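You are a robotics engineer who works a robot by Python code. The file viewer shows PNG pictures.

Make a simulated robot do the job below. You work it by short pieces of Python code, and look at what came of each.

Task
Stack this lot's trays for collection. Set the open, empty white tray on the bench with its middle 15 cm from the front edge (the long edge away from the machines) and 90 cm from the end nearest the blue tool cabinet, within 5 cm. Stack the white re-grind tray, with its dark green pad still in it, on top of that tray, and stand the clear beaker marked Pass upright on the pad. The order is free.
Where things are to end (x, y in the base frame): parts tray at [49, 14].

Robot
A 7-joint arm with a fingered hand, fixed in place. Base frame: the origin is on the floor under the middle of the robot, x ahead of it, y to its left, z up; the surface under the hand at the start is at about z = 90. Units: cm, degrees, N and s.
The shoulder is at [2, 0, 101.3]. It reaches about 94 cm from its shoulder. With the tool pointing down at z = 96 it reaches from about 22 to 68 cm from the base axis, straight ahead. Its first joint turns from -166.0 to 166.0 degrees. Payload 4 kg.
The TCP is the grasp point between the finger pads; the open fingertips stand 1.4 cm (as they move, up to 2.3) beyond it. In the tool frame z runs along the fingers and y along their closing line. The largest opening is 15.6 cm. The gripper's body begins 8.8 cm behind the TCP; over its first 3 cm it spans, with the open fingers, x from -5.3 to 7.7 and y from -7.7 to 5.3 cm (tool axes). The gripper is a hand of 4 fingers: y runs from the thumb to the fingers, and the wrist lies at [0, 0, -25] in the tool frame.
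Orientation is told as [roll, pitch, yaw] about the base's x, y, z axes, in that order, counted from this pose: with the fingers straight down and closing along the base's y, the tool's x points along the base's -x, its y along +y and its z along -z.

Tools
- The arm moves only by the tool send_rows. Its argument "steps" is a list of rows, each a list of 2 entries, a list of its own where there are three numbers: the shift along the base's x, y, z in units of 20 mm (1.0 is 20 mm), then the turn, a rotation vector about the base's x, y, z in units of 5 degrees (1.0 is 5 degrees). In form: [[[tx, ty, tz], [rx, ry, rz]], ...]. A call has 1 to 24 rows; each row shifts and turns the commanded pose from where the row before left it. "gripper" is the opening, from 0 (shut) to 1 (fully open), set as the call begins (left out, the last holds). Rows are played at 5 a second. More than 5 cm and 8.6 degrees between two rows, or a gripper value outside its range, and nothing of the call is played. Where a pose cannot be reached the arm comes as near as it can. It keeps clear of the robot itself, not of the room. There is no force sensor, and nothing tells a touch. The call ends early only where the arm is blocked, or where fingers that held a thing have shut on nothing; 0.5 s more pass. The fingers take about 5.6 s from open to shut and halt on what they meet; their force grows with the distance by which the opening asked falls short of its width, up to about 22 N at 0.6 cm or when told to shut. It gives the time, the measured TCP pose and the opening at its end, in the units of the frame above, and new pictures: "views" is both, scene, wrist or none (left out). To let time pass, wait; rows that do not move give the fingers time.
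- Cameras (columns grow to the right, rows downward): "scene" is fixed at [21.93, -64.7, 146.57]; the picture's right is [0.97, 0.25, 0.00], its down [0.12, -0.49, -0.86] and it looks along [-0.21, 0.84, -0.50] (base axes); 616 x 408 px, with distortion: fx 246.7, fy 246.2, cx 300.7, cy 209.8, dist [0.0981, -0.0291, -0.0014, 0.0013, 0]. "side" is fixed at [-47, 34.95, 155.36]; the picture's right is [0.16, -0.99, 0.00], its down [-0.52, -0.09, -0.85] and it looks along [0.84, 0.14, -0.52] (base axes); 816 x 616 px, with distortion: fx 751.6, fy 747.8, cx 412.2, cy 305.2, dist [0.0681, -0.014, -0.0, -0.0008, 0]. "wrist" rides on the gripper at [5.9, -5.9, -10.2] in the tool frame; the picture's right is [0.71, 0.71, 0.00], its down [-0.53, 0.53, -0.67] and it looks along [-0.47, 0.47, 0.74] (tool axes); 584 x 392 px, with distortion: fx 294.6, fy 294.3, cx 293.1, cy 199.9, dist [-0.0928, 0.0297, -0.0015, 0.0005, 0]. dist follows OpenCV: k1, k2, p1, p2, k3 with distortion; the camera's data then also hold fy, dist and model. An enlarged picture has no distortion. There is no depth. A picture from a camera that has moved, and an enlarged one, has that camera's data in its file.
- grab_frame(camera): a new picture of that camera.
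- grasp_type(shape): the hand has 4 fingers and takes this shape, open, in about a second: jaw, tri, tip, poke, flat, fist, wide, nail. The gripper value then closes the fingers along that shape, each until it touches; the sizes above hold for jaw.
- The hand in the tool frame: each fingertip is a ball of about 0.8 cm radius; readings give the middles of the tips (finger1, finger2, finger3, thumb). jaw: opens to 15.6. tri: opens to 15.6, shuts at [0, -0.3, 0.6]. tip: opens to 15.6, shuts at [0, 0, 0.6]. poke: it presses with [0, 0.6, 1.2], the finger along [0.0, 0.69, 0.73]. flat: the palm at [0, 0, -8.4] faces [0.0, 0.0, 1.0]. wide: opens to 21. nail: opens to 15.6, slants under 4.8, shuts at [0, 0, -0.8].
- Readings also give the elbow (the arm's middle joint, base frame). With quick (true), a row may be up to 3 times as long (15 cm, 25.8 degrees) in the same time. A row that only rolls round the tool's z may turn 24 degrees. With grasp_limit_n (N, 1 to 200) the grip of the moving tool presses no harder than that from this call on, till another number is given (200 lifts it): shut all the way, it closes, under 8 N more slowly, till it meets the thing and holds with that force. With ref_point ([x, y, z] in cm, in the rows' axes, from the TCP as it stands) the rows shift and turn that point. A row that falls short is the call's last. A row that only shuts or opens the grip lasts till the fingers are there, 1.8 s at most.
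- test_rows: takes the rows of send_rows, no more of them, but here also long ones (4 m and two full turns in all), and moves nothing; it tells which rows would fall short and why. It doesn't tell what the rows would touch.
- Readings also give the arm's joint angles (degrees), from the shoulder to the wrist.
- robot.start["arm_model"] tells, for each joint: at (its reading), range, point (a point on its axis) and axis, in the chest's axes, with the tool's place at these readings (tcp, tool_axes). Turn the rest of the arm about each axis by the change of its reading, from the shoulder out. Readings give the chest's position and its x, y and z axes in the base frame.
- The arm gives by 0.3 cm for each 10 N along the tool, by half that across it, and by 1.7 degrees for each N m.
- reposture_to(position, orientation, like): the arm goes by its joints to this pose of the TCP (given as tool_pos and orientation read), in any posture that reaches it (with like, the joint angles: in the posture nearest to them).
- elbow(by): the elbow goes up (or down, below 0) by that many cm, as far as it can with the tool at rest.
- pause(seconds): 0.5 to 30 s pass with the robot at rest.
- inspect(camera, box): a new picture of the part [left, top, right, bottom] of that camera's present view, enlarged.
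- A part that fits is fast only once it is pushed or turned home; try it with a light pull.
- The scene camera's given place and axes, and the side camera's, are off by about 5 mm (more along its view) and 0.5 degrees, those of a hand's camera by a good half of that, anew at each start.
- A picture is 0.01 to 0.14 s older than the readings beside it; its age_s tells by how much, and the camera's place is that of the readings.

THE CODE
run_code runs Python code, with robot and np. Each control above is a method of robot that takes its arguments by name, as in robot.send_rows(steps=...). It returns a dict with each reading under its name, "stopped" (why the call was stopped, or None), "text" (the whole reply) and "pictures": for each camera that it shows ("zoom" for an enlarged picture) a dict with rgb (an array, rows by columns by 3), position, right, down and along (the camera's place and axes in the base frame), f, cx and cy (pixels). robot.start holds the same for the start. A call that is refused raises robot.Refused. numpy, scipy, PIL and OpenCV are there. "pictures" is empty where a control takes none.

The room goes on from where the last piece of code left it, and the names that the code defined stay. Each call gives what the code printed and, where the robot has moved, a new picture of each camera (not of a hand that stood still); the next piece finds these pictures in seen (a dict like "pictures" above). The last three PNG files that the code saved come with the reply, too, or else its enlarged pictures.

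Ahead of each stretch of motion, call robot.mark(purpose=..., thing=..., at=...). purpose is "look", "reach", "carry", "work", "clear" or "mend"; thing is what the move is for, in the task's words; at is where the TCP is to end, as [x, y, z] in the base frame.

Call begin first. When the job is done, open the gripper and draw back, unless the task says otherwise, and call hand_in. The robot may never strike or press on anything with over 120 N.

Request:
begin()

```text
The code runs in /workdir/runs/start0.
t: 0.0
tool_pos: [42.3, 10.82, 118.65]
orientation: [0.1, 0.0, 0.0]
gripper_width: 15.59
shape: jaw
fingertips: [[8.61, 0.01, 0.62], [0.02, 8.67, 0.63], [-8.54, -0.11, 0.53], [0.01, -8.6, 0.58]]
joint angles: [-130.5, -28.5, -83.3, 74.7, 150.3, -106.5, 128.9]
elbow: [14.76, -9.05, 130.21]
chest position: [0.01, 0.02, 101.38]
chest axes: [[1.0, 0.0004, 0.0], [-0.0004, 1.0, 0.0], [0.0, 0.0, 1.0]]
at 0 s; pictures: scene, wrist, side
```

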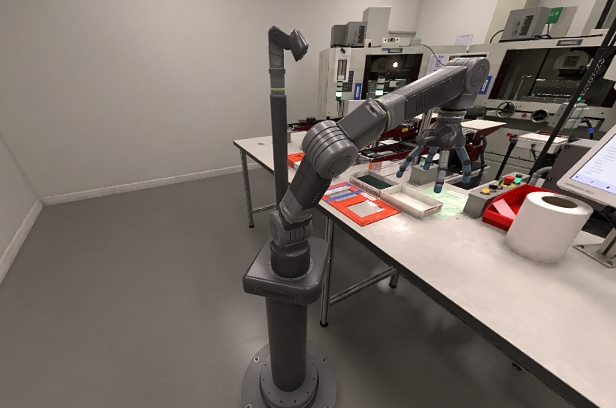

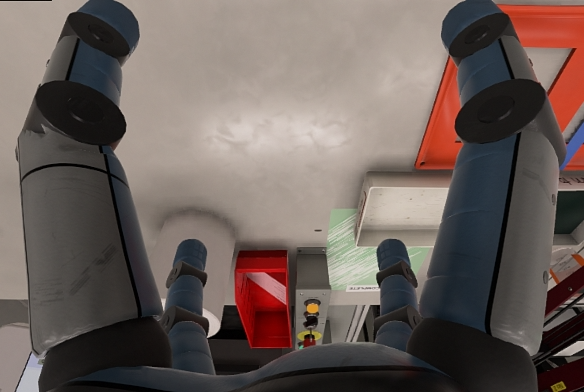

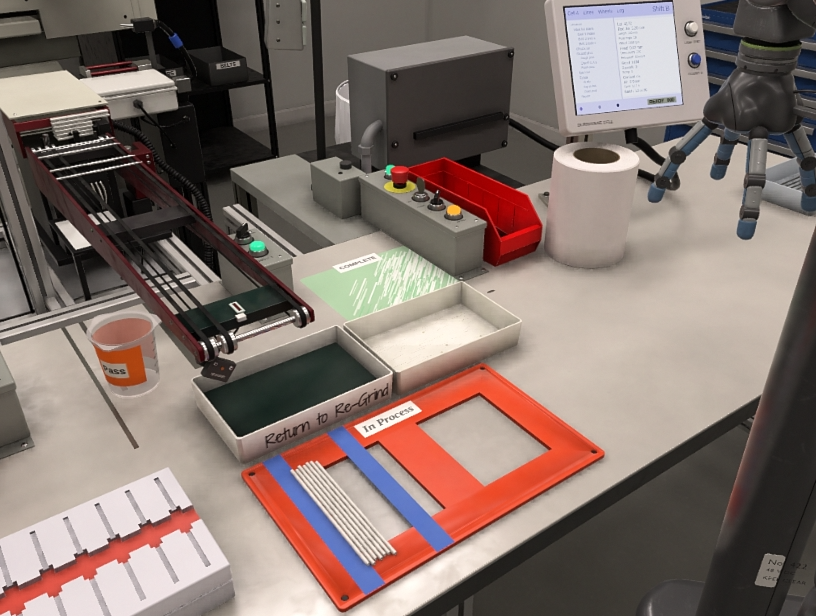

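```python
import json, cv2
from PIL import Image
S=robot.start
print(S.keys())
for k,v in S.items():
    if k!='pictures': print(k, v)
for c,p in S['pictures'].items():
    print(c,{k:(v if k!='rgb' else v.shape) for k,v in p.items()})
    Image.fromarray(p['rgb']).save(f'/workdir/runs/start0/s_{c}.png')
```

```text
dict_keys(['stopped', 'text', 't', 'tool_pos', 'orientation', 'gripper_width', 'shape', 'fingertips', 'joint angles', 'elbow', 'chest position', 'chest axes', 'pictures', 'arm_model'])
stopped None
text t: 0.0
tool_pos: [42.3, 10.82, 118.65]
orientation: [0.1, 0.0, 0.0]
gripper_width: 15.59
shape: jaw
fingertips: [[8.61, 0.01, 0.62], [0.02, 8.67, 0.63], [-8.54, -0.11, 0.53], [0.01, -8.6, 0.58]]
joint angles: [-130.5, -28.5, -83.3, 74.7, 150.3, -106.5, 128.9]
elbow: [14.76, -9.05, 130.21]
chest position: [0.01, 0.02, 101.38]
chest axes: [[1.0, 0.0004, 0.0], [-0.0004, 1.0, 0.0], [0.0, 0.0, 1.0]]
t 0.0
tool_pos [42.3, 10.82, 118.65]
orientation [0.1, 0.0, 0.0]
gripper_width 15.59
shape jaw
fingertips [[8.61, 0.01, 0.62], [0.02, 8.67, 0.63], [-8.54, -0.11, 0.53], [0.01, -8.6, 0.58]]
joint angles [-130.5, -28.5, -83.3, 74.7, 150.3, -106.5, 128.9]
elbow [14.76, -9.05, 130.21]
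chest position [0.01, 0.02, 101.38]
chest axes [[1.0, 0.0004, 0.0], [-0.0004, 1.0, 0.0], [0.0, 0.0, 1.0]]
arm_model {'at': [-130.53, -28.54, -83.28, 74.69, 150.3, -106.5, 128.95], 'range': [[-164.0, 164.0], [-84.0, 118.0], [-147.0, 147.0], [2.0, 147.0], [-164.0, 164.0], [-115.0, 55.0], [-172.0, 172.0]], 'point': [[2.0, 0.0, -16.47], [2.0, 0.0, 0.0], [5.03, -3.55, 8.58], [14.68, -9.13, 28.82], [23.81, -4.13, 35.25], [42.28, 10.79, 42.34], [42.29, 10.79, 35.34]], 'axis': [[0.0, 0.0, -1.0], [-0.7601, -0.6499, 0.0], [0.3105, -0.3632, 0.8785], [-0.6559, 0.587, 0.4745], [0.7455, 0.602, 0.2858], [0.6282, -0.7781, 0.0003], [0.0018, 0.001, -1.0]], 'slides': [False, False, False, False, False, False, False], 'tcp': [42.32, 10.81, 17.3], 'tool_axes': [[-1.0, 0.0006, -0.0018], [0.0006, 1.0, 0.001], [0.0018, 0.001, -1.0]]}
scene {'position': array([ 21.93, -64.7 , 146.57]), 'right': array([0.9691, 0.2468, 0.    ]), 'down': array([ 0.124 , -0.4868, -0.8647]), 'along': array([-0.2134,  0.8379, -0.5023]), 'f': 246.7, 'cx': 300.7, 'cy': 209.8, 'fy': 246.2, 'dist': array([ 0.0981, -0.0291, -0.0014,  0.0013,  0.    ]), 'model': 'radial', 'age_s': 0.121, 'rgb': (408, 616, 3)}
wrist {'position': array([ 36.4 ,   4.99, 128.83]), 'right': array([-0.7069,  0.7073, -0.0014]), 'down': array([0.5246, 0.5256, 0.6697]), 'along': array([ 0.4744,  0.4727, -0.7426]), 'f': 294.6, 'cx': 293.1, 'cy': 199.9, 'fy': 294.3, 'dist': array([-0.0928,  0.0297, -0.0015,  0.0005,  0.    ]), 'model': 'radial', 'age_s': 0.093, 'rgb': (392, 584, 3)}
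side {'position': array([-47.  ,  34.95, 155.36]), 'right': array([ 0.1625, -0.9867,  0.    ]), 'down': array([-0.5176, -0.0852, -0.8514]), 'along': array([ 0.84  ,  0.1383, -0.5246]), 'f': 751.6, 'cx': 412.2, 'cy': 305.2, 'fy': 747.8, 'dist': array([ 0.0681, -0.014 , -0.    , -0.0008,  0.    ]), 'model': 'radial', 'age_s': 0.091, 'rgb': (616, 816, 3)}
at 0 s; pictures: s_scene.png, s_wrist.png, s_side.png
```

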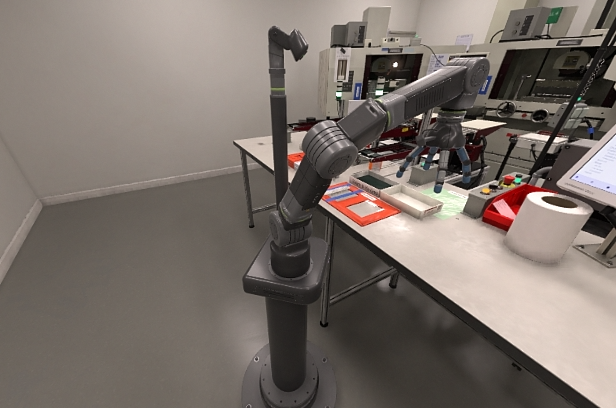

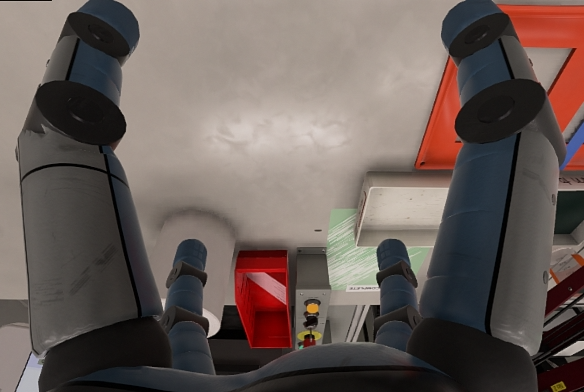

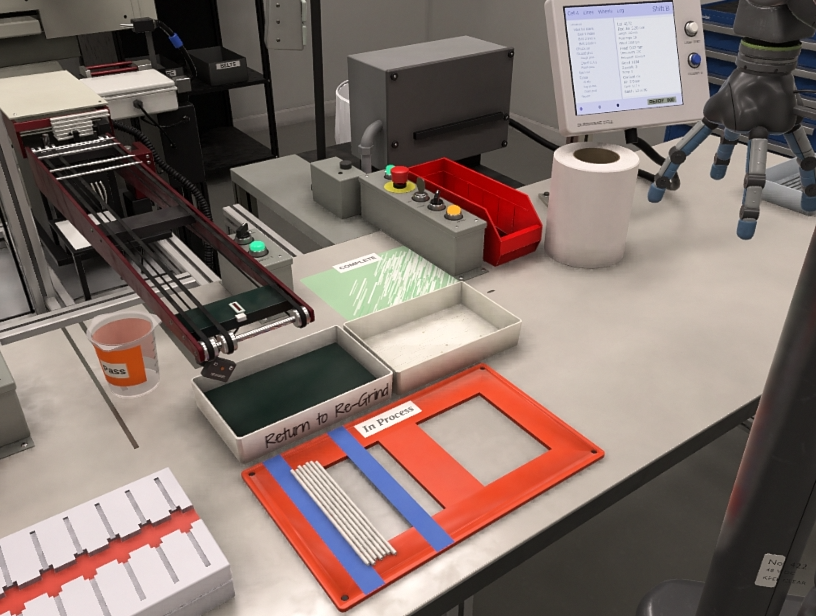

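```python
Z={}
def insp(cam,box,name):
    r=robot.inspect(camera=cam,box=box)
    p=r['pictures']['zoom']; Z[name]=p
    print(name,{k:(v if k!='rgb' else v.shape) for k,v in p.items()})
    Image.fromarray(p['rgb']).save(f'{name}.png')
    return p
insp('side',[320,260,540,410],'z1')
insp('side',[180,310,410,480],'z2')
insp('side',[50,280,200,410],'z3')
```

```text
z1 {'position': array([-47.  ,  34.95, 155.36]), 'right': array([ 0.1625, -0.9867,  0.    ]), 'down': array([-0.5176, -0.0852, -0.8514]), 'along': array([ 0.84  ,  0.1383, -0.5246]), 'f': 2792.0, 'cx': 341.8, 'cy': 194.8, 'age_s': 0.091, 'rgb': (612, 816, 3)}
z2 {'position': array([-47.  ,  34.95, 155.36]), 'right': array([ 0.1625, -0.9867,  0.    ]), 'down': array([-0.5176, -0.0852, -0.8514]), 'along': array([ 0.84  ,  0.1383, -0.5246]), 'f': 2685.5, 'cx': 823.7, 'cy': -15.4, 'age_s': 0.091, 'rgb': (612, 816, 3)}
z3 {'position': array([-47.  ,  34.95, 155.36]), 'right': array([ 0.1625, -0.9867,  0.    ]), 'down': array([-0.5176, -0.0852, -0.8514]), 'along': array([ 0.84  ,  0.1383, -0.5246]), 'f': 3544.2, 'cx': 1745.2, 'cy': 118.5, 'age_s': 0.091, 'rgb': (612, 816, 3)}
at 0 s; pictures: z1.png, z2.png, z3.png
```

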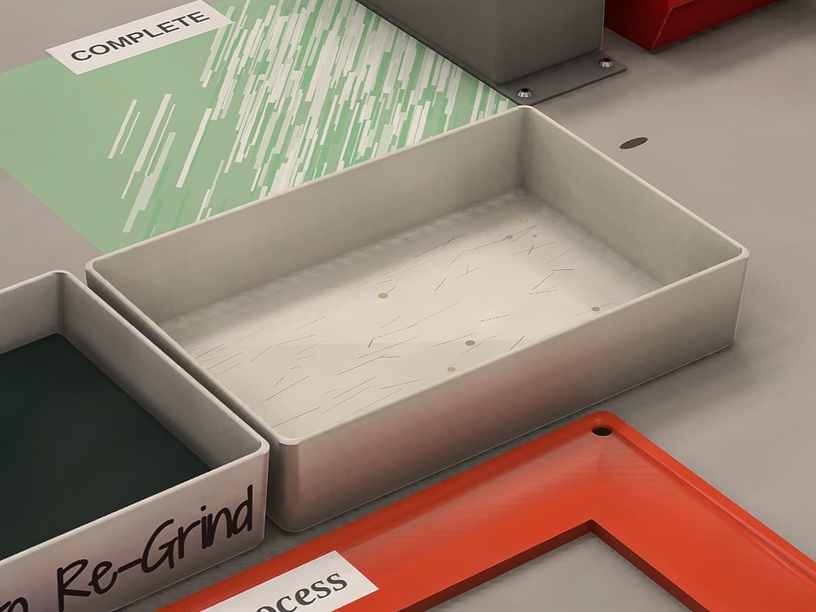

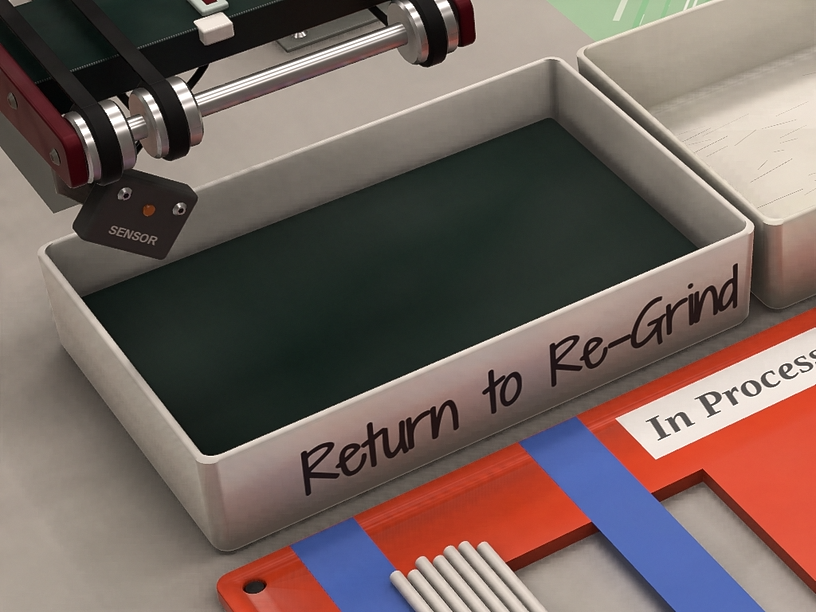

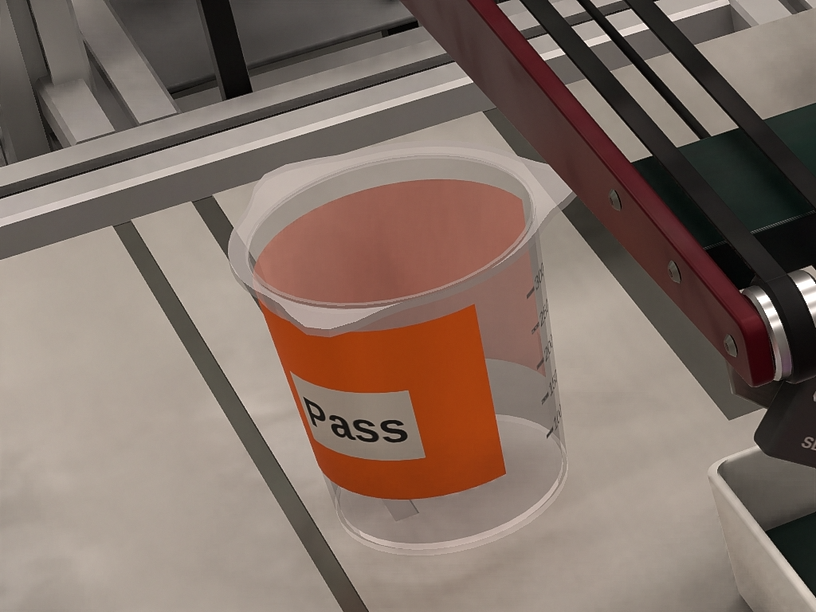

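```python
insp('scene',[340,150,460,240],'z4')
insp('wrist',[330,140,490,260],'z5')
insp('scene',[280,110,440,230],'z6')
```

```text
z4 {'position': array([ 21.93, -64.7 , 146.57]), 'right': array([0.9691, 0.2468, 0.    ]), 'down': array([ 0.124 , -0.4868, -0.8647]), 'along': array([-0.2134,  0.8379, -0.5023]), 'f': 1131.7, 'cx': -133.9, 'cy': 272.1, 'age_s': 0.121, 'rgb': (411, 616, 3)}
z5 {'position': array([ 36.4 ,   4.99, 128.83]), 'right': array([-0.7069,  0.7073, -0.0014]), 'down': array([0.5246, 0.5256, 0.6697]), 'along': array([ 0.4744,  0.4727, -0.7426]), 'f': 921.1, 'cx': -86.8, 'cy': 194.4, 'age_s': 0.093, 'rgb': (391, 584, 3)}
z6 {'position': array([ 21.93, -64.7 , 146.57]), 'right': array([0.9691, 0.2468, 0.    ]), 'down': array([ 0.124 , -0.4868, -0.8647]), 'along': array([-0.2134,  0.8379, -0.5023]), 'f': 854.8, 'cx': 109.2, 'cy': 340.6, 'age_s': 0.121, 'rgb': (411, 616, 3)}
at 0 s; pictures: z4.png, z5.png, z6.png
```

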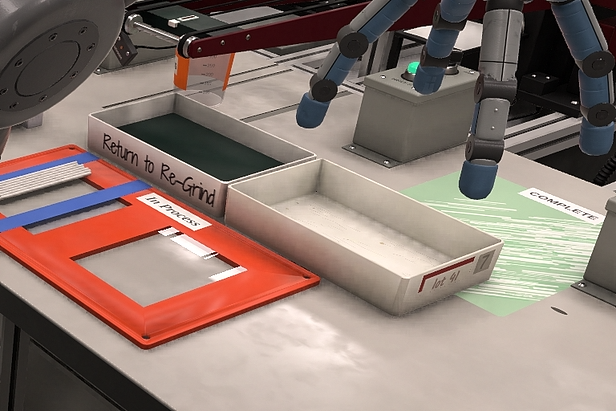

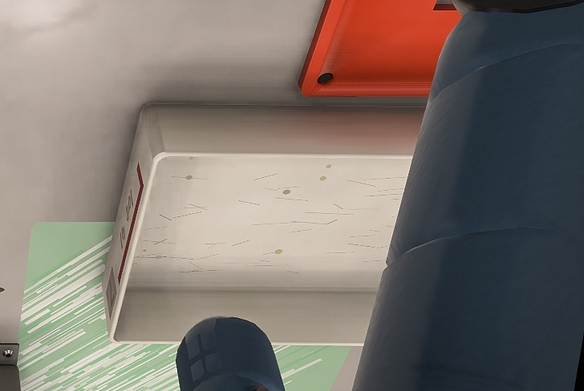

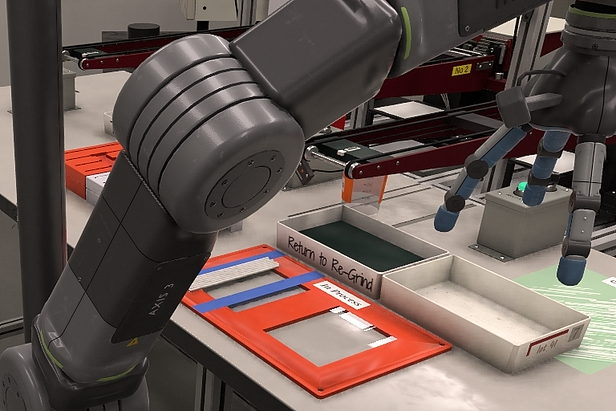

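```python
def ray(p,uv):
    u,v=uv
    fx=p['f']; fy=p.get('fy',fx)
    if 'dist' in p and p['dist'] is not None:
        K=np.array([[fx,0,p['cx']],[0,fy,p['cy']],[0,0,1]])
        x,y=cv2.undistortPoints(np.array([[[u,v]]],float),K,np.array(p['dist'],float))[0,0]
    else:
        x,y=(u-p['cx'])/fx,(v-p['cy'])/fy
    d=np.array(p['along'])+x*np.array(p['right'])+y*np.array(p['down'])
    return np.array(p['position'],float),d/np.linalg.norm(d)
def onz(p,uv,z):
    o,d=ray(p,uv); return o+d*(z-o[2])/d[2]
def tri(*obs):
    A=np.zeros((3,3));b=np.zeros(3);R=[]
    for p,uv in obs:
        o,d=ray(p,uv);M=np.eye(3)-np.outer(d,d);A+=M;b+=M@o;R.append((o,M))
    x=np.linalg.solve(A,b)
    return x.round(2),[round(float(np.linalg.norm(M@(x-o))),2) for o,M in R]
def proj(p,X):
    X=np.atleast_2d(np.array(X,float))-np.array(p['position'])
    c=np.stack([X@np.array(p['right']),X@np.array(p['down']),X@np.array(p['along'])],1)
    fx=p['f']; fy=p.get('fy',fx)
    K=np.array([[fx,0,p['cx']],[0,fy,p['cy']],[0,0,1]])
    d=np.array(p['dist'],float) if 'dist' in p else np.zeros(5)
    return cv2.projectPoints(c,np.zeros(3),np.zeros(3),K,d)[0][:,0]
np.set_printoptions(precision=2,suppress=True)
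z1,z2,z3,z4,z5,z6=[Z[f'z{i}'] for i in range(1,7)]
print('tray A top')
print('front right',tri((z1,(747,252)),(z4,(408,278)),(z5,(155,155))))
print('back right',tri((z1,(524,105)),(z4,(503,242)),(z5,(111,343))))
print('back left',tri((z1,(88,264)),(z4,(320,158))))
print('front left',tri((z1,(288,443)),(z4,(228,187))))
print('bottom fr',tri((z1,(733,345)),(z4,(402,317)),(z5,(143,103))))
print('hole',tri((z1,(601,430)),(z4,(306,278)),(z5,(325,78))))
print('spot',tri((z1,(633,143)),(z4,(559,310))))
print('spot in tray',tri((z1,(470,343)),(z5,(286,192))))
print('spot in tray',tri((z1,(383,296)),(z5,(278,252))))
print('tray B top')
print('fr',tri((z2,(753,227)),(z4,(222,185))))
print('br',tri((z2,(553,57)),(z4,(316,156))))
print('bl',tri((z2,(39,250)),(z4,(177,92))))
print('fl',tri((z2,(207,461)),(z4,(89,115))))
print('fl bottom',tri((z2,(224,551)),(z4,(88,149))))
```

```text
tray A top
front right (array([48.27, 33.91, 94.31]), [0.52, 0.38, 0.39])
back right (array([58.48, 44.04, 94.25]), [0.61, 0.56, 0.34])
back left (array([42.69, 59.83, 94.58]), [0.46, 0.46])
front left (array([32.63, 49.94, 94.4 ]), [0.44, 0.44])
bottom fr (array([48.44, 34.18, 89.83]), [0.37, 0.04, 0.37])
hole (array([40.57, 38.95, 90.39]), [0.57, 0.46, 0.33])
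spot (array([63.27, 39.54, 90.1 ]), [0.47, 0.47])
spot in tray (array([46.33, 44.82, 90.14]), [0.37, 0.37])
spot in tray (array([49.19, 48.86, 90.12]), [0.37, 0.37])
tray B top
fr (array([32.11, 50.53, 94.39]), [0.56, 0.56])
br (array([42.41, 60.89, 94.34]), [0.48, 0.48])
bl (array([26.82, 76.59, 94.41]), [0.27, 0.27])
fl (array([16.67, 66.26, 94.4 ]), [0.34, 0.34])
fl bottom (array([17.01, 66.33, 89.96]), [0.38, 0.38])
at 0 s; pictures: none, as the robot has not moved
```

```python
z7=insp('scene',[352,146,412,186],'z7')
z8=insp('side',[170,270,330,390],'z8')
z9=insp('side',[0,220,260,470],'z9')
```

```text
z7 {'position': array([ 21.93, -64.7 , 146.57]), 'right': array([0.97, 0.25, 0.  ]), 'down': array([ 0.12, -0.49, -0.86]), 'along': array([-0.21,  0.84, -0.5 ]), 'f': 2542.5, 'cx': -515.0, 'cy': 650.9, 'age_s': 0.121, 'rgb': (411, 616, 3)}
z8 {'position': array([-47.  ,  34.95, 155.36]), 'right': array([ 0.16, -0.99,  0.  ]), 'down': array([-0.52, -0.09, -0.85]), 'along': array([ 0.84,  0.14, -0.52]), 'f': 3821.9, 'cx': 1227.7, 'cy': 179.4, 'age_s': 0.091, 'rgb': (612, 816, 3)}
z9 {'position': array([-47.  ,  34.95, 155.36]), 'right': array([ 0.16, -0.99,  0.  ]), 'down': array([-0.52, -0.09, -0.85]), 'along': array([ 0.84,  0.14, -0.52]), 'f': 1840.7, 'cx': 1010.7, 'cy': 208.8, 'age_s': 0.091, 'rgb': (612, 816, 3)}
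at 0 s; pictures: z7.png, z8.png, z9.png
```

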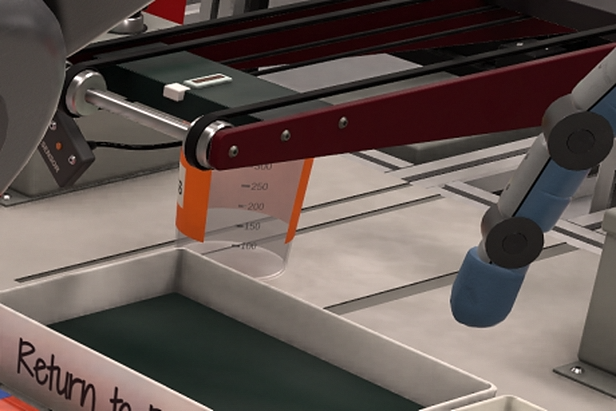

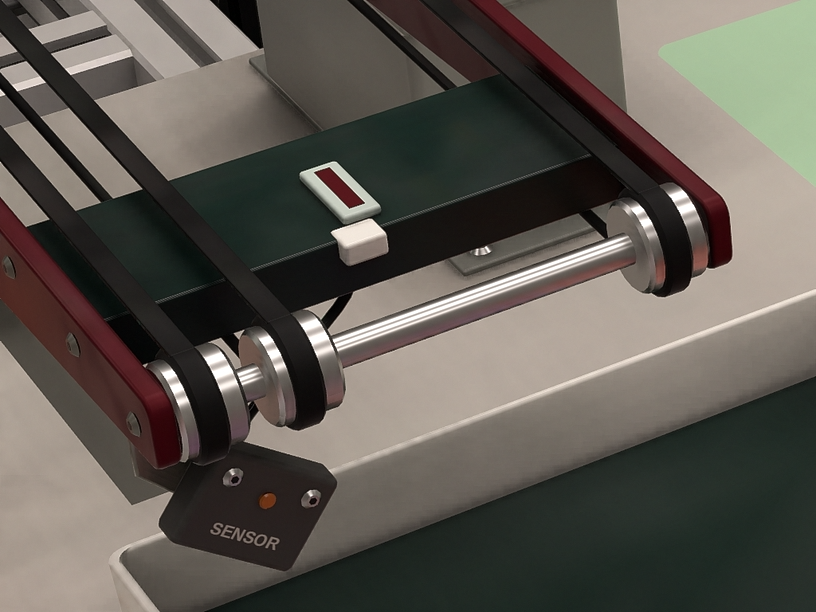

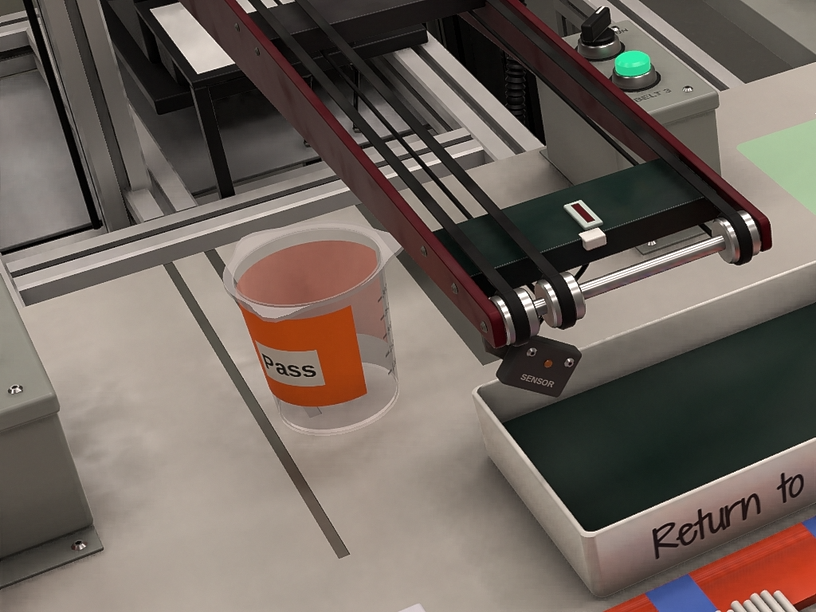

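```python
U=np.array([-1,1,0])/2**.5; V=np.array([1,1,0])/2**.5; EZ=np.array([0,0,1.])
def uv(x): x=np.array(x,float); return np.stack([x@U,x@V,x[...,2]],-1)
def xy(u,v,z): return u*U+v*V+z*EZ
def T(name,*o):
    x,e=tri(*o); print(name,x,'uvz',uv(x),e); return x
T('sensor led',(z8,(267,501)),(z7,(59,146)))
T('sensor screwR',(z8,(311,498)),(z7,(72,160)))
T('sensor low',(z8,(290,571)),(z7,(62,189)))
T('white clip',(z8,(362,240)),(z7,(174,91)))
T('red chip',(z8,(340,191)),(z7,(209,80)))
T('right rail tip bottom',(z8,(728,263)),(z7,(217,169)))
T('right rail tip top',(z8,(726,203)),(z7,(221,128)))
T('beaker 200',(z3,(539,363)),(z7,(242,206)))
T('beaker 100',(z3,(550,433)),(z7,(236,246)))
T('beaker 250',(z3,(535,328)),(z7,(246,186)))
T('orange corner',(z3,(506,473)),(z7,(204,242)))
for n,pp in [('A fr',(z1,(747,252))),('A br',(z1,(524,105))),('A bl',(z1,(88,264))),('A fl',(z1,(288,443))),('B fr',(z2,(753,227))),('B br',(z2,(553,57))),('B bl',(z2,(39,250))),('B fl',(z2,(207,461)))]:
    print(n,uv(onz(*pp,94.4)))
for q in [(420,555),(340,515),(568,465),(490,415)]:
    print('beaker bottom',onz(z3,q,90),uv(onz(z3,q,90)))
side=S['pictures']['side']
for n,q,z in [('edge',(410,612),90),('edge',(775,395),90),('box',(30,440),90),('foam',(233,610),90),('roll',(590,268),90),('bin',(495,266),90),('ctl',(465,278),90),('orange',(604,455),90),('orange',(340,610),90),('orange',(243,472),90),('orange',(483,365),90)]:
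    print(n,onz(side,q,z),uv(onz(side,q,z)))
print('target',uv([49,14,90]), 'shoulder',uv([2,0,101.3]))
```

```text
sensor led [ 19.52  68.32 102.47] uvz [ 34.51  62.11 102.47] [0.33, 0.33]
sensor screwR [ 20.29  67.6  102.04] uvz [ 33.45  62.15 102.04] [0.36, 0.36]
sensor low [ 19.93  68.24 100.15] uvz [ 34.16  62.35 100.15] [0.32, 0.32]
white clip [ 24.98  67.57 106.18] uvz [ 30.12  65.44 106.18] [0.4, 0.4]
red chip [ 26.63  68.71 106.49] uvz [ 29.76  67.42 106.49] [0.34, 0.34]
right rail tip bottom [ 27.31  59.34 104.97] uvz [ 22.65  61.27 104.97] [0.35, 0.35]
right rail tip top [ 27.14  59.23 106.94] uvz [ 22.69  61.07 106.94] [0.22, 0.22]
beaker 200 [30.04 83.13 94.88] uvz [37.54 80.02 94.88] [0.4, 0.4]
beaker 100 [30.06 83.28 92.33] uvz [37.63 80.14 92.33] [0.38, 0.38]
beaker 250 [30.08 83.03 96.12] uvz [37.44 79.98 96.12] [0.38, 0.38]
orange corner [28.24 83.8  92.19] uvz [39.29 79.22 92.19] [0.36, 0.36]
A fr [-10.41  58.78  94.4 ]
A br [-10.59  73.31  94.4 ]
A bl [11.62 73.49 94.4 ]
A fl [11.91 59.02 94.4 ]
B fr [12.62 59.25 94.4 ]
B br [12.74 73.76 94.4 ]
B bl [35.06 73.59 94.4 ]
B fl [34.91 59.15 94.4 ]
beaker bottom [27.29 86.53 90.  ] [41.89 80.48 90.  ]
beaker bottom [28.67 89.78 90.  ] [43.21 83.76 90.  ]
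beaker bottom [32.08 84.17 90.  ] [36.83 82.2  90.  ]
beaker bottom [34.08 87.67 90.  ] [37.89 86.09 90.  ]
edge [ 0.28 42.95 90.  ] [30.17 30.57 90.  ]
edge [42.48 -0.72 90.  ] [-30.55  29.52  90.  ]
box [17.59 94.53 90.  ] [54.4  79.28 90.  ]
foam [-2.21 60.27 90.  ] [44.19 41.06 90.  ]
roll [75.48 22.74 90.  ] [-37.29  69.45  90.  ]
bin [73.51 39.6  90.  ] [-23.98  79.98  90.  ]
ctl [68.22 44.5  90.  ] [-16.78  79.7   90.  ]
orange [26.28 22.81 90.  ] [-2.46 34.72 90.  ]
orange [-0.6  49.83 90.  ] [35.66 34.81 90.  ]
orange [16.15 66.1  90.  ] [35.33 58.16 90.  ]
orange [42.77 39.21 90.  ] [-2.52 57.97 90.  ]
target [-24.75  44.55  90.  ] shoulder [ -1.41   1.41 101.3 ]
at 0 s; pictures: none, as the robot has not moved
```

```python
h1=insp('scene',[380,45,520,200],'h1')
h2=insp('side',[620,0,816,250],'h2')
h3=insp('scene',[260,40,500,280],'h3')
```

```text
h1 {'position': array([ 21.93, -64.7 , 146.57]), 'right': array([0.97, 0.25, 0.  ]), 'down': array([ 0.12, -0.49, -0.86]), 'along': array([-0.21,  0.84, -0.5 ]), 'f': 680.6, 'cx': -82.6, 'cy': 435.5, 'age_s': 0.121, 'rgb': (411, 616, 3)}
h2 {'position': array([-47.  ,  34.95, 155.36]), 'right': array([ 0.16, -0.99,  0.  ]), 'down': array([-0.52, -0.09, -0.85]), 'along': array([ 0.84,  0.14, -0.52]), 'f': 1856.9, 'cx': -203.8, 'cy': 746.7, 'age_s': 0.091, 'rgb': (612, 816, 3)}
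h3 {'position': array([ 21.93, -64.7 , 146.57]), 'right': array([0.97, 0.25, 0.  ]), 'down': array([ 0.12, -0.49, -0.86]), 'along': array([-0.21,  0.84, -0.5 ]), 'f': 434.5, 'cx': 176.9, 'cy': 287.6, 'age_s': 0.121, 'rgb': (411, 616, 3)}
at 0 s; pictures: h1.png, h2.png, h3.png
```

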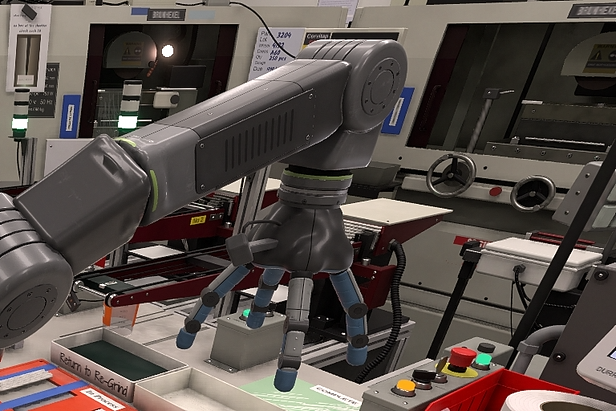

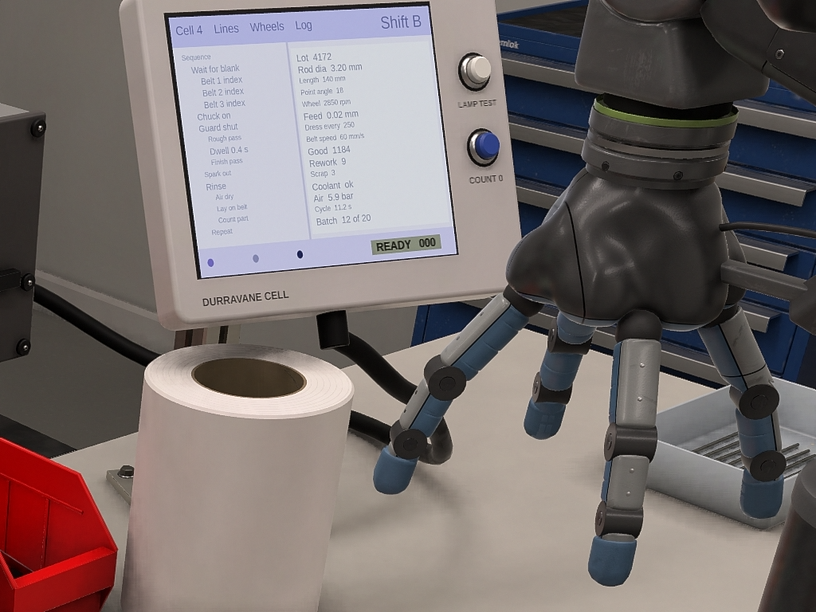

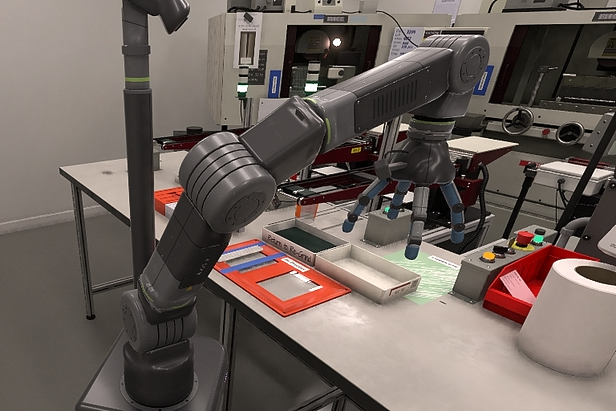

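```python
from scipy.spatial.transform import Rotation as Rot
from scipy.optimize import least_squares
R0=np.diag([-1.,1,-1])
def Rtool(o): return Rot.from_euler('xyz',o,degrees=True).as_matrix()@R0
def rpy(R): return Rot.from_matrix(R@R0.T).as_euler('xyz',degrees=True)
P0=np.array(S['tool_pos']); Rs=Rtool(S['orientation'])
def onplane(p,q,pt,n):
    o,d=ray(p,q); n=np.array(n,float); return o+d*((np.array(pt)-o)@n)/(d@n)
for n,q,dx in [('base',(527,280),0),('base2',(521,300),0),('mid',(446,382),-0.9),('dist',(407,443),-0.9),('tip',(390,478),0),('palm edge',(507,270),0),('palm',(545,220),0),('neck L',(584,168),0),('neck R',(722,185),0),('green L',(593,102),0),('green R',(738,115),0),('link6 L',(575,85),0),('link6 R',(769,90),0),('th mid',(759,402),-.9),('th dist',(768,465),-.9),('th tip',(762,497),0)]:
    x=onplane(h2,q,P0+[dx,0,0],[1,0,0]); print(n,Rs.T@(x-P0))
print()
for n,q,dy in [('f3 mid',(357,310),-.9),('f3 dist',(359,342),-.9),('f3 tip',(356,357),0),('f1 mid',(210,299),-.9),('f1 dist',(192,327),-.9),('f1 tip',(186,338),0),('f3 base',(338,268),0)]:
    x=onplane(h1,q,P0+[0,dy,0],[0,1,0]); print(n,Rs.T@(x-P0))
cam=np.array(S['pictures']['wrist']['position'])
for q in [(225,243),(247,235),(253,258),(233,265)]:
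    x=onplane(h1,q,cam,ray(h1,q)[1]); print('cam',Rs.T@(x-P0))
W=P0+Rs@[0,0,-25]
print(proj(h1,W))
for q in [(407,62),(385,40),(330,38),(300,50),(370,165),(378,135),(385,85)]:
    x=onplane(h1,q,W,ray(h1,q)[1]); print('wrist',Rs.T@(x-W), np.linalg.norm(x-W))
print('tips', proj(h2,P0+(Rs@np.array(S['fingertips']).T).T), proj(h1,P0+(Rs@np.array(S['fingertips']).T).T))
```

```text
base [ 0.    4.4  -9.88]
base2 [ 0.    4.48 -8.92]
mid [ 0.9   7.3  -5.06]
dist [ 0.9   8.56 -1.87]
tip [0.   8.9  0.38]
palm edge [  0.     5.38 -10.3 ]
palm [  0.     4.17 -12.68]
neck L [  0.     2.98 -15.07]
neck R [ -0.    -3.02 -14.58]
green L [  0.     3.22 -17.93]
green R [  0.    -2.92 -17.61]
link6 L [  0.     4.12 -18.62]
link6 R [  0.    -3.92 -18.71]
th mid [ 0.9  -6.83 -4.96]
th dist [ 0.9  -8.03 -1.89]
th tip [ 0.   -8.52  0.11]

f3 mid [-6.38 -0.89 -4.39]
f3 dist [-7.54 -0.9  -1.05]
f3 tip [-8.09 -0.    0.95]
f1 mid [ 7.59 -0.89 -4.36]
f1 dist [ 8.77 -0.9  -1.13]
f1 tip [ 9.   -0.    0.52]
f3 base [-3.78  0.01 -8.23]
cam [  8.11  -5.17 -11.26]
cam [  6.38  -5.28 -12.14]
cam [  5.5  -5.9 -10.2]
cam [ 7.07 -5.8  -9.39]
[[350.02  78.17]]
wrist [-3.71 -1.17 -1.31] 4.107694354397278
wrist [-1.73 -0.5  -2.93] 3.440021027894238
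wrist [ 2.34  0.55 -3.08] 3.9071788949565933
wrist [ 4.43  0.95 -2.15] 5.020513883967889
wrist [-3.12 -1.92  6.84] 7.759190719260817
wrist [-3.16 -1.45  4.39] 5.601032611686325
wrist [-2.68 -0.85  0.46] 2.845834915363403
tips [[611.87 571.51]
 [394.05 483.23]
 [547.79 428.24]
 [761.35 506.12]] [[189.57 339.17]
 [259.66 318.99]
 [362.44 354.14]
 [290.89 379.9 ]]
at 0 s; pictures: none, as the robot has not moved
```

```python
c1=insp('side',[365,355,425,405],'c1')
c2=insp('side',[490,305,540,355],'c2')
c3=insp('side',[185,370,265,470],'c3')
```

```text
c1 {'position': array([-47.  ,  34.95, 155.36]), 'right': array([ 0.16, -0.99,  0.  ]), 'down': array([-0.52, -0.09, -0.85]), 'along': array([ 0.84,  0.14, -0.52]), 'f': 9173.8, 'cx': 617.5, 'cy': -611.1, 'age_s': 0.091, 'rgb': (612, 816, 3)}
c2 {'position': array([-47.  ,  34.95, 155.36]), 'right': array([ 0.16, -0.99,  0.  ]), 'down': array([-0.52, -0.09, -0.85]), 'along': array([ 0.84,  0.14, -0.52]), 'f': 9173.8, 'cx': -845.1, 'cy': 1.9, 'age_s': 0.091, 'rgb': (612, 816, 3)}
c3 {'position': array([-47.  ,  34.95, 155.36]), 'right': array([ 0.16, -0.99,  0.  ]), 'down': array([-0.52, -0.09, -0.85]), 'along': array([ 0.84,  0.14, -0.52]), 'f': 4601.7, 'cx': 1546.0, 'cy': -395.9, 'age_s': 0.091, 'rgb': (612, 816, 3)}
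at 0 s; pictures: c1.png, c2.png, c3.png
```

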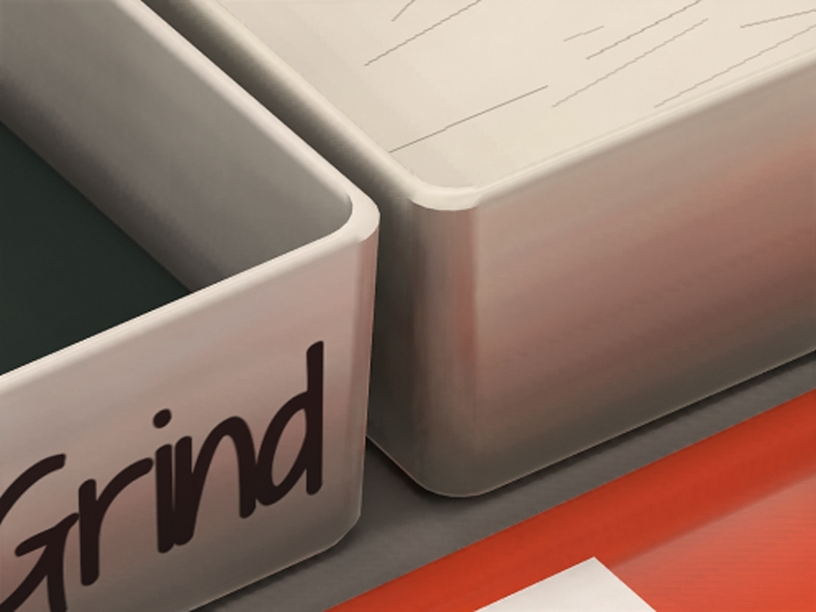

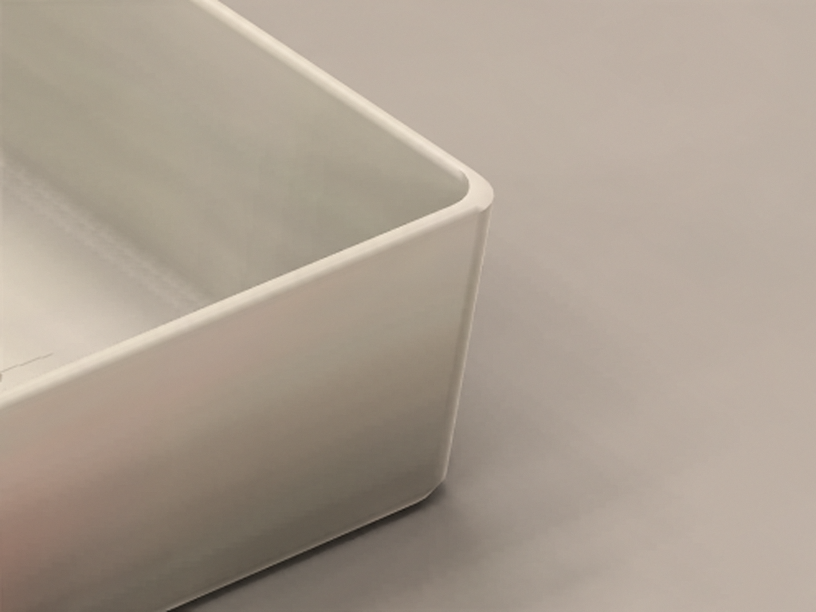

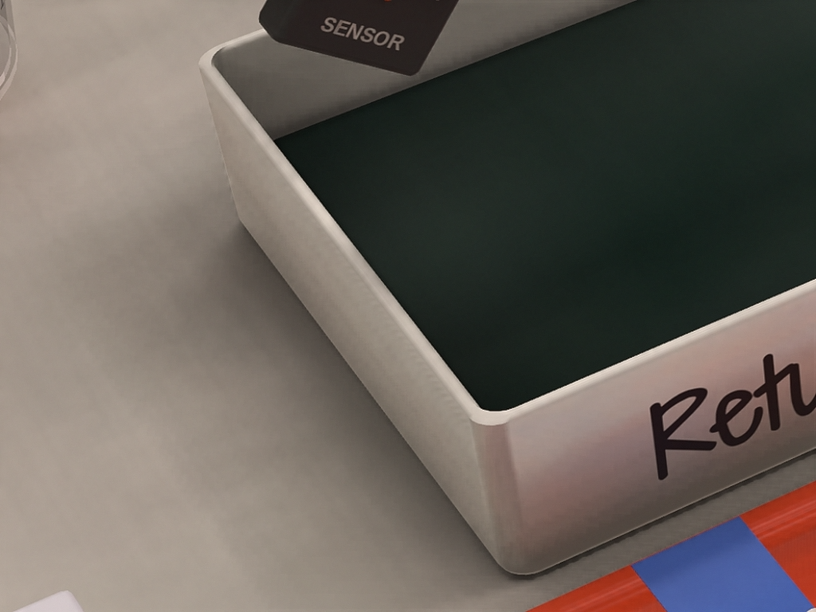

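```python
def show(p,pts,z,n=''):
    for q in pts: print(n,q,uv(onz(p,q,z)))
show(c1,[(379,215),(350,250),(0,392),(0,378),(340,228),(150,0),(118,0)],94.4,'B top')
show(c1,[(361,520),(335,548),(200,605)],90.0,'B bot')
show(c1,[(480,207),(816,62),(816,45),(410,203),(190,0),(218,0)],94.4,'A top')
show(c1,[(480,492),(816,350),(418,484),(370,437)],90.0,'A bot')
show(c2,[(493,197),(222,0),(195,0),(0,408),(0,392)],94.4,'A top')
show(c2,[(444,482),(425,497),(165,610)],90,'A bot')
show(c3,[(199,63),(470,417),(515,420),(816,289),(260,29)],94.4,'B top')
show(c3,[(239,219),(500,567),(548,567),(816,448)],90,'B bot')
# beaker
def fitcirc(P):
    f=lambda x:np.hypot(P[:,0]-x[0],P[:,1]-x[1])-x[2]
    r=least_squares(f,[*P[:,:2].mean(0),3]); return r.x,np.abs(r.fun).max()
bot=[(420,555),(340,520),(568,462),(370,546),(500,537),(548,503)]
print('bottom',fitcirc(np.array([uv(onz(z3,q,90.05)) for q in bot])))
rim=[(248,258),(420,152),(537,200),(350,308),(290,300),(450,288),(510,250),(300,190),(500,165)]
for z in [98,98.5,99,99.5,100,100.5]:
    print(z,fitcirc(np.array([uv(onz(z3,q,z)) for q in rim])))
```

```text
B top (379, 215) [12.58 59.26 94.4 ]
B top (350, 250) [13.2  58.92 94.4 ]
B top (0, 392) [17.68 59.02 94.4 ]
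B top (0, 378) [17.55 59.23 94.4 ]
B top (340, 228) [13.06 59.31 94.4 ]
B top (150, 0) [12.39 64.16 94.4 ]
B top (118, 0) [12.69 64.37 94.4 ]
B bot (361, 520) [12.71 59.53 90.  ]
B bot (335, 548) [13.23 59.29 90.  ]
B bot (200, 605) [15.02 59.33 90.  ]
A top (480, 207) [11.58 58.73 94.4 ]
A top (816, 62) [ 6.93 58.75 94.4 ]
A top (816, 45) [ 6.73 59.02 94.4 ]
A top (410, 203) [12.17 59.24 94.4 ]
A top (190, 0) [12.02 63.89 94.4 ]
A top (218, 0) [11.76 63.71 94.4 ]
A bot (480, 492) [11.33 59.16 90.  ]
A bot (816, 350) [ 6.65 59.04 90.  ]
A bot (418, 484) [11.82 59.69 90.  ]
A bot (370, 437) [11.77 60.72 90.  ]
A top (493, 197) [-10.37  58.62  94.4 ]
A top (222, 0) [-10.72  64.02  94.4 ]
A top (195, 0) [-10.45  64.22  94.4 ]
A top (0, 408) [-2.49 58.61 94.4 ]
A top (0, 392) [-2.71 58.87 94.4 ]
A bot (444, 482) [-10.31  58.95  90.  ]
A bot (425, 497) [-9.89 58.85 90.  ]
A bot (165, 610) [-5.65 58.9  90.  ]
B top (199, 63) [35.16 73.48 94.4 ]
B top (470, 417) [35.17 59.46 94.4 ]
B top (515, 420) [34.49 58.86 94.4 ]
B top (816, 289) [27.83 58.94 94.4 ]
B top (260, 29) [33.61 73.87 94.4 ]
B bot (239, 219) [34.96 73.42 90.  ]
B bot (500, 567) [34.93 59.84 90.  ]
B bot (548, 567) [34.14 59.28 90.  ]
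B bot (816, 448) [28.07 59.27 90.  ]
bottom (array([40.01, 83.18,  3.31]), np.float64(0.06496127868403612))
98 (array([39.55, 85.3 ,  4.08]), np.float64(0.13428531774567176))
98.5 (array([39.71, 84.49,  4.04]), np.float64(0.133114769283047))
99 (array([39.87, 83.67,  4.  ]), np.float64(0.13194422084139745))
99.5 (array([40.03, 82.85,  3.97]), np.float64(0.13077367240452453))
100 (array([40.19, 82.03,  3.93]), np.float64(0.12960312395403406))
100.5 (array([40.35, 81.21,  3.9 ]), np.float64(0.12843257548765896))
at 0 s; pictures: none, as the robot has not moved
```

```python
AM=S['arm_model']; q0=np.array(AM['at']); QR=np.array(AM['range']); AP=np.array(AM['point']); AX=np.array(AM['axis']); AX/=np.linalg.norm(AX,axis=1)[:,None]
CH=np.array([0,0,101.35])
def fk(q):
    R=np.eye(3);t=np.zeros(3);pts=[];axs=[]
    for i in range(7):
        pts.append(R@AP[i]+t+CH);axs.append(R@AX[i])
        Ri=Rot.from_rotvec(AX[i]*np.radians(q[i]-q0[i])).as_matrix()
        t=t+R@(AP[i]-Ri@AP[i]);R=R@Ri
    return R@np.array(AM['tcp'])+t+CH, R@np.array(AM['tool_axes']).T, np.array(pts),np.array(axs)
for q4 in [0,2,5,10,15,20,25,30,40,60]:
    q=q0.copy();q[3]=q4;_,_,p,_=fk(q);print(q4,np.linalg.norm(p[5]-p[1]).round(2))
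p,R,pts,axs=fk(np.zeros(7));print(p,R,pts,axs)
# right rail (outer face) in scene zoom
for q in [(217,169),(221,128),(320,154),(450,136),(545,123),(400,92),(600,52),(234,152),(285,136),(343,122)]:
    print('R rail',q,uv(onplane(z7,q,xy(22.45,0,0),U)))
print('R rail from side')
for q,z in [((728,263),104.97),((726,203),106.94)]: print(uv(onz(z8,q,z)))
# left rail bolts assumed the mirror of the right
for u in [37,37.5,38]:
    print(u,[uv(onplane(z8,q,xy(u,0,0),U)) for q in [(135,424),(72,345),(10,267),(158,467),(145,405)]])
    print(u,[uv(onplane(z9,q,xy(u,0,0),U)) for q in [(490,345),(400,247),(300,133),(185,0)]])
```

```text
0 69.0
2 69.12
5 69.26
10 69.39
15 69.39
20 69.25
25 68.99
30 68.59
40 67.41
60 63.52
[  2.02   0.01 195.39] [[-0. -1.  0.]
 [ 1. -0.  0.]
 [-0.  0.  1.]] [[  2.     0.    84.88]
 [  2.     0.   101.35]
 [  2.     0.   111.12]
 [  5.73   0.   133.92]
 [  2.01   0.   145.58]
 [  2.02  -0.   170.35]
 [  2.02   0.   177.35]] [[ 0.  0. -1.]
 [-0.  1.  0.]
 [-0.  0.  1.]
 [-0.  1. -0.]
 [ 0.  0.  1.]
 [-0.  1. -0.]
 [ 0.  0.  1.]]
R rail (217, 169) [ 22.45  60.81 104.8 ]
R rail (221, 128) [ 22.45  60.67 106.88]
R rail (320, 154) [ 22.45  67.93 104.3 ]
R rail (450, 136) [ 22.45  77.49 103.58]
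R rail (545, 123) [ 22.45  84.94 103.  ]
R rail (400, 92) [ 22.45  73.02 106.64]
R rail (600, 52) [ 22.45  88.22 106.33]
R rail (234, 152) [ 22.45  61.81 105.48]
R rail (285, 136) [ 22.45  65.2  105.7 ]
R rail (343, 122) [ 22.45  69.2  105.73]
R rail from side
[ 22.4   61.85 104.97]
[ 22.53  61.45 106.94]
37 [array([ 37.  ,  62.75, 105.7 ]), array([ 37.  ,  66.5 , 105.78]), array([ 37.  ,  70.41, 105.86]), array([ 37.  ,  61.62, 105.18]), array([ 37.  ,  61.75, 106.79])]
37 [array([ 37.  ,  62.41, 104.85]), array([ 37.  ,  74.83, 103.78]), array([ 37.  ,  91.84, 102.78]), array([ 37.  , 117.6 , 101.46])]
37.5 [array([ 37.5 ,  61.05, 106.89]), array([ 37.5 ,  64.71, 106.96]), array([ 37.5 ,  68.53, 107.04]), array([ 37.5 ,  59.95, 106.38]), array([ 37.5 ,  60.07, 107.95])]
37.5 [array([ 37.5 ,  60.71, 106.05]), array([ 37.5 ,  72.84, 105.01]), array([ 37.5 ,  89.44, 104.03]), array([ 37.5 , 114.59, 102.75])]
38 [array([ 38.  ,  59.35, 108.07]), array([ 38.  ,  62.92, 108.14]), array([ 38.  ,  66.65, 108.22]), array([ 38.  ,  58.27, 107.57]), array([ 38.  ,  58.4 , 109.11])]
38 [array([ 38.  ,  59.02, 107.26]), array([ 38.  ,  70.85, 106.24]), array([ 38.  ,  87.05, 105.29]), array([ 38.  , 111.58, 104.03])]
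at 0 s; pictures: none, as the robot has not moved
```

```python
# observations: name -> list of (camname, picture, pixel)
OBS={
 'Afr':[('side',z1,(745,252)),('scene',z4,(408,278)),('wrist',z5,(155,155))],
 'Abr':[('side',z1,(524,106)),('scene',z4,(502,242)),('wrist',z5,(112,342))],
 'Abl':[('side',z1,(89,265)),('scene',z4,(320,158))],
 'Afl':[('side',z1,(288,442)),('scene',z4,(229,187))],
 'hole':[('side',z1,(601,430)),('scene',z4,(306,278)),('wrist',z5,(325,78))],
 'spot':[('side',z1,(633,143)),('scene',z4,(559,310)),('wrist',S['pictures']['wrist'],(318,230.5))],
 's1':[('side',z1,(470,343)),('wrist',z5,(286,192))],
 's2':[('side',z1,(383,296)),('wrist',z5,(278,252))],
 's3':[('side',z1,(596,309)),('wrist',z5,(189,177.5))],
 'screw':[('side',z1,(524,93)),('wrist',z5,(8,353))],
 'Bfl':[('side',z2,(207,459)),('scene',z4,(90,115))],
 'Bbl':[('side',z2,(41,250)),('scene',z4,(177,92))],
 'led':[('side',z8,(267,501)),('scene',z7,(59,146))],
 'chip':[('side',z8,(340,191)),('scene',z7,(209,80))],
 'b200':[('side',z3,(539,363)),('scene',z7,(242,206))],
}
KNOWN=[]  # (cam, pic, pixel, xyz, sigma cm)
tips=P0+(Rs@np.array([[8.6,0,.6],[0,8.6,.6],[-8.6,0,.6],[0,-8.6,.6]]).T).T
for X,q in zip(tips,[(610,566),(391,477),(543,421),(762,499)]): KNOWN.append(('side',h2,q,X,0.15))
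for X,q in zip(tips,[(186,339),(254,320),(356,357),(285,382)]): KNOWN.append(('scene',h1,q,X,0.25))
ZEQ=[('Afr','Abr'),('Afr','Abl'),('Afr','Afl'),('Afr','Bfl'),('Afr','Bbl'),('s1','s2'),('s1','s3')]
CORR={c:np.zeros(6) for c in ['side','scene','wrist']}
def cor(p,c,x=None):
    x=CORR[c] if x is None else x
    Rc=np.stack([p['right'],p['down'],p['along']],1); R2=Rc@Rot.from_rotvec(np.radians(x[3:])).as_matrix()
    q=dict(p); q['position']=np.array(p['position'])+Rc@x[:3]; q['right'],q['down'],q['along']=R2.T; return q
def bundle(verbose=True):
    names=list(OBS); cams=list(CORR)
    X0=np.array([tri(*[(cor(p,c),q) for c,p,q in OBS[n]])[0] for n in names])
    pre=[]
    def prep(c,p,q):
        Rc=np.stack([p['right'],p['down'],p['along']],1); o,d=ray(p,q); return cams.index(c),o,Rc,np.linalg.solve(Rc,d)
    for i,n in enumerate(names):
        for c,p,q in OBS[n]: pre.append((*prep(c,p,q),i,None,{'side':.07,'scene':.12,'wrist':.07}[c]))
    for c,p,q,X,s in KNOWN: pre.append((*prep(c,p,q),None,X,s))
    def res(x):
        C=x[:18].reshape(3,6); X=x[18:].reshape(-1,3); r=[]
        dR=[Rot.from_rotvec(np.radians(c[3:])).as_matrix() for c in C]
        for k,o,Rc,dc,i,Xk,s in pre:
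            o2=o+Rc@C[k,:3]; d=Rc@dR[k]@dc; e=(X[i] if Xk is None else Xk)-o2
            r+=list((e-d*(d@e))/s)
        for a,b in ZEQ: r.append((X[names.index(a),2]-X[names.index(b),2])/0.05)
        for k,c in enumerate(cams):
            r+=list(C[k]/(np.array([.4,.4,.7,.4,.4,.4])*(0.55 if c=='wrist' else 1)))
        return np.array(r)
    r=least_squares(res,np.r_[np.concatenate([CORR[c] for c in cams]),X0.ravel()],loss='soft_l1',f_scale=2)
    for k,c in enumerate(cams): CORR[c]=r.x[6*k:6*k+6]; print(c,CORR[c])
    X=r.x[18:].reshape(-1,3); PT=dict(zip(names,X))
    if verbose:
        for n in names: print(n,uv(PT[n]),tri(*[(cor(p,c),q) for c,p,q in OBS[n]])[1])
    print('cost',r.cost,len(r.fun)); return PT
PT=bundle()
sd=cor(side,'side')
for n,q,z in [('foam top fr',(229,567),94.5),('foam bot fr',(233,608),90),('foam top br',(168,467),94.5),('foam top fr',(229,567),95),('foam top br',(168,467),95)]: print(n,uv(onz(sd,q,z)))
print('pad corner',uv(tri((cor(z2,'side'),(552,118)),(cor(z2,'side'),(552,118.1)))[0]) if False else uv(onplane(cor(z2,'side'),(552,118),onz(cor(z2,'side'),(552,62),94.35),V)))
```

```text
side [ 0.09 -0.16  0.33 -0.28  0.09  0.04]
scene [ 0.12 -0.12 -0.36 -0.1   0.2  -0.14]
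wrist [ 0.09  0.21  0.16 -0.09  0.05  0.02]
Afr [-10.3   58.34  94.22] [0.03, 0.07, 0.08]
Abr [-10.37  72.6   94.23] [0.04, 0.09, 0.05]
Abl [11.67 72.8  94.25] [0.01, 0.01]
Afl [11.82 58.69 94.22] [0.04, 0.04]
hole [-1.33 56.41 90.38] [0.06, 0.06, 0.02]
spot [-17.22  72.92  89.86] [0.05, 0.04, 0.01]
s1 [-1.07 64.34 90.15] [0.01, 0.01]
s2 [-0.24 69.17 90.15] [0.02, 0.02]
s3 [-6.8  63.22 90.16] [0.02, 0.02]
screw [-15.76  79.02  90.08] [0.03, 0.03]
Bfl [34.68 58.99 94.22] [0.01, 0.01]
Bbl [34.78 73.27 94.21] [0.1, 0.1]
led [ 34.15  62.35 102.29] [0.01, 0.01]
chip [ 29.38  67.65 106.32] [0.0, 0.0]
b200 [37.15 80.33 94.66] [0.02, 0.02]
cost 7.537004838970249 151
foam top fr [43.32 42.08 94.5 ]
foam bot fr [43.94 41.01 90.  ]
foam top br [43.19 58.89 94.5 ]
foam top fr [43.43 41.67 95.  ]
foam top br [43.31 58.33 95.  ]
pad corner [13.18 72.79 91.62]
at 0 s; pictures: none, as the robot has not moved
```

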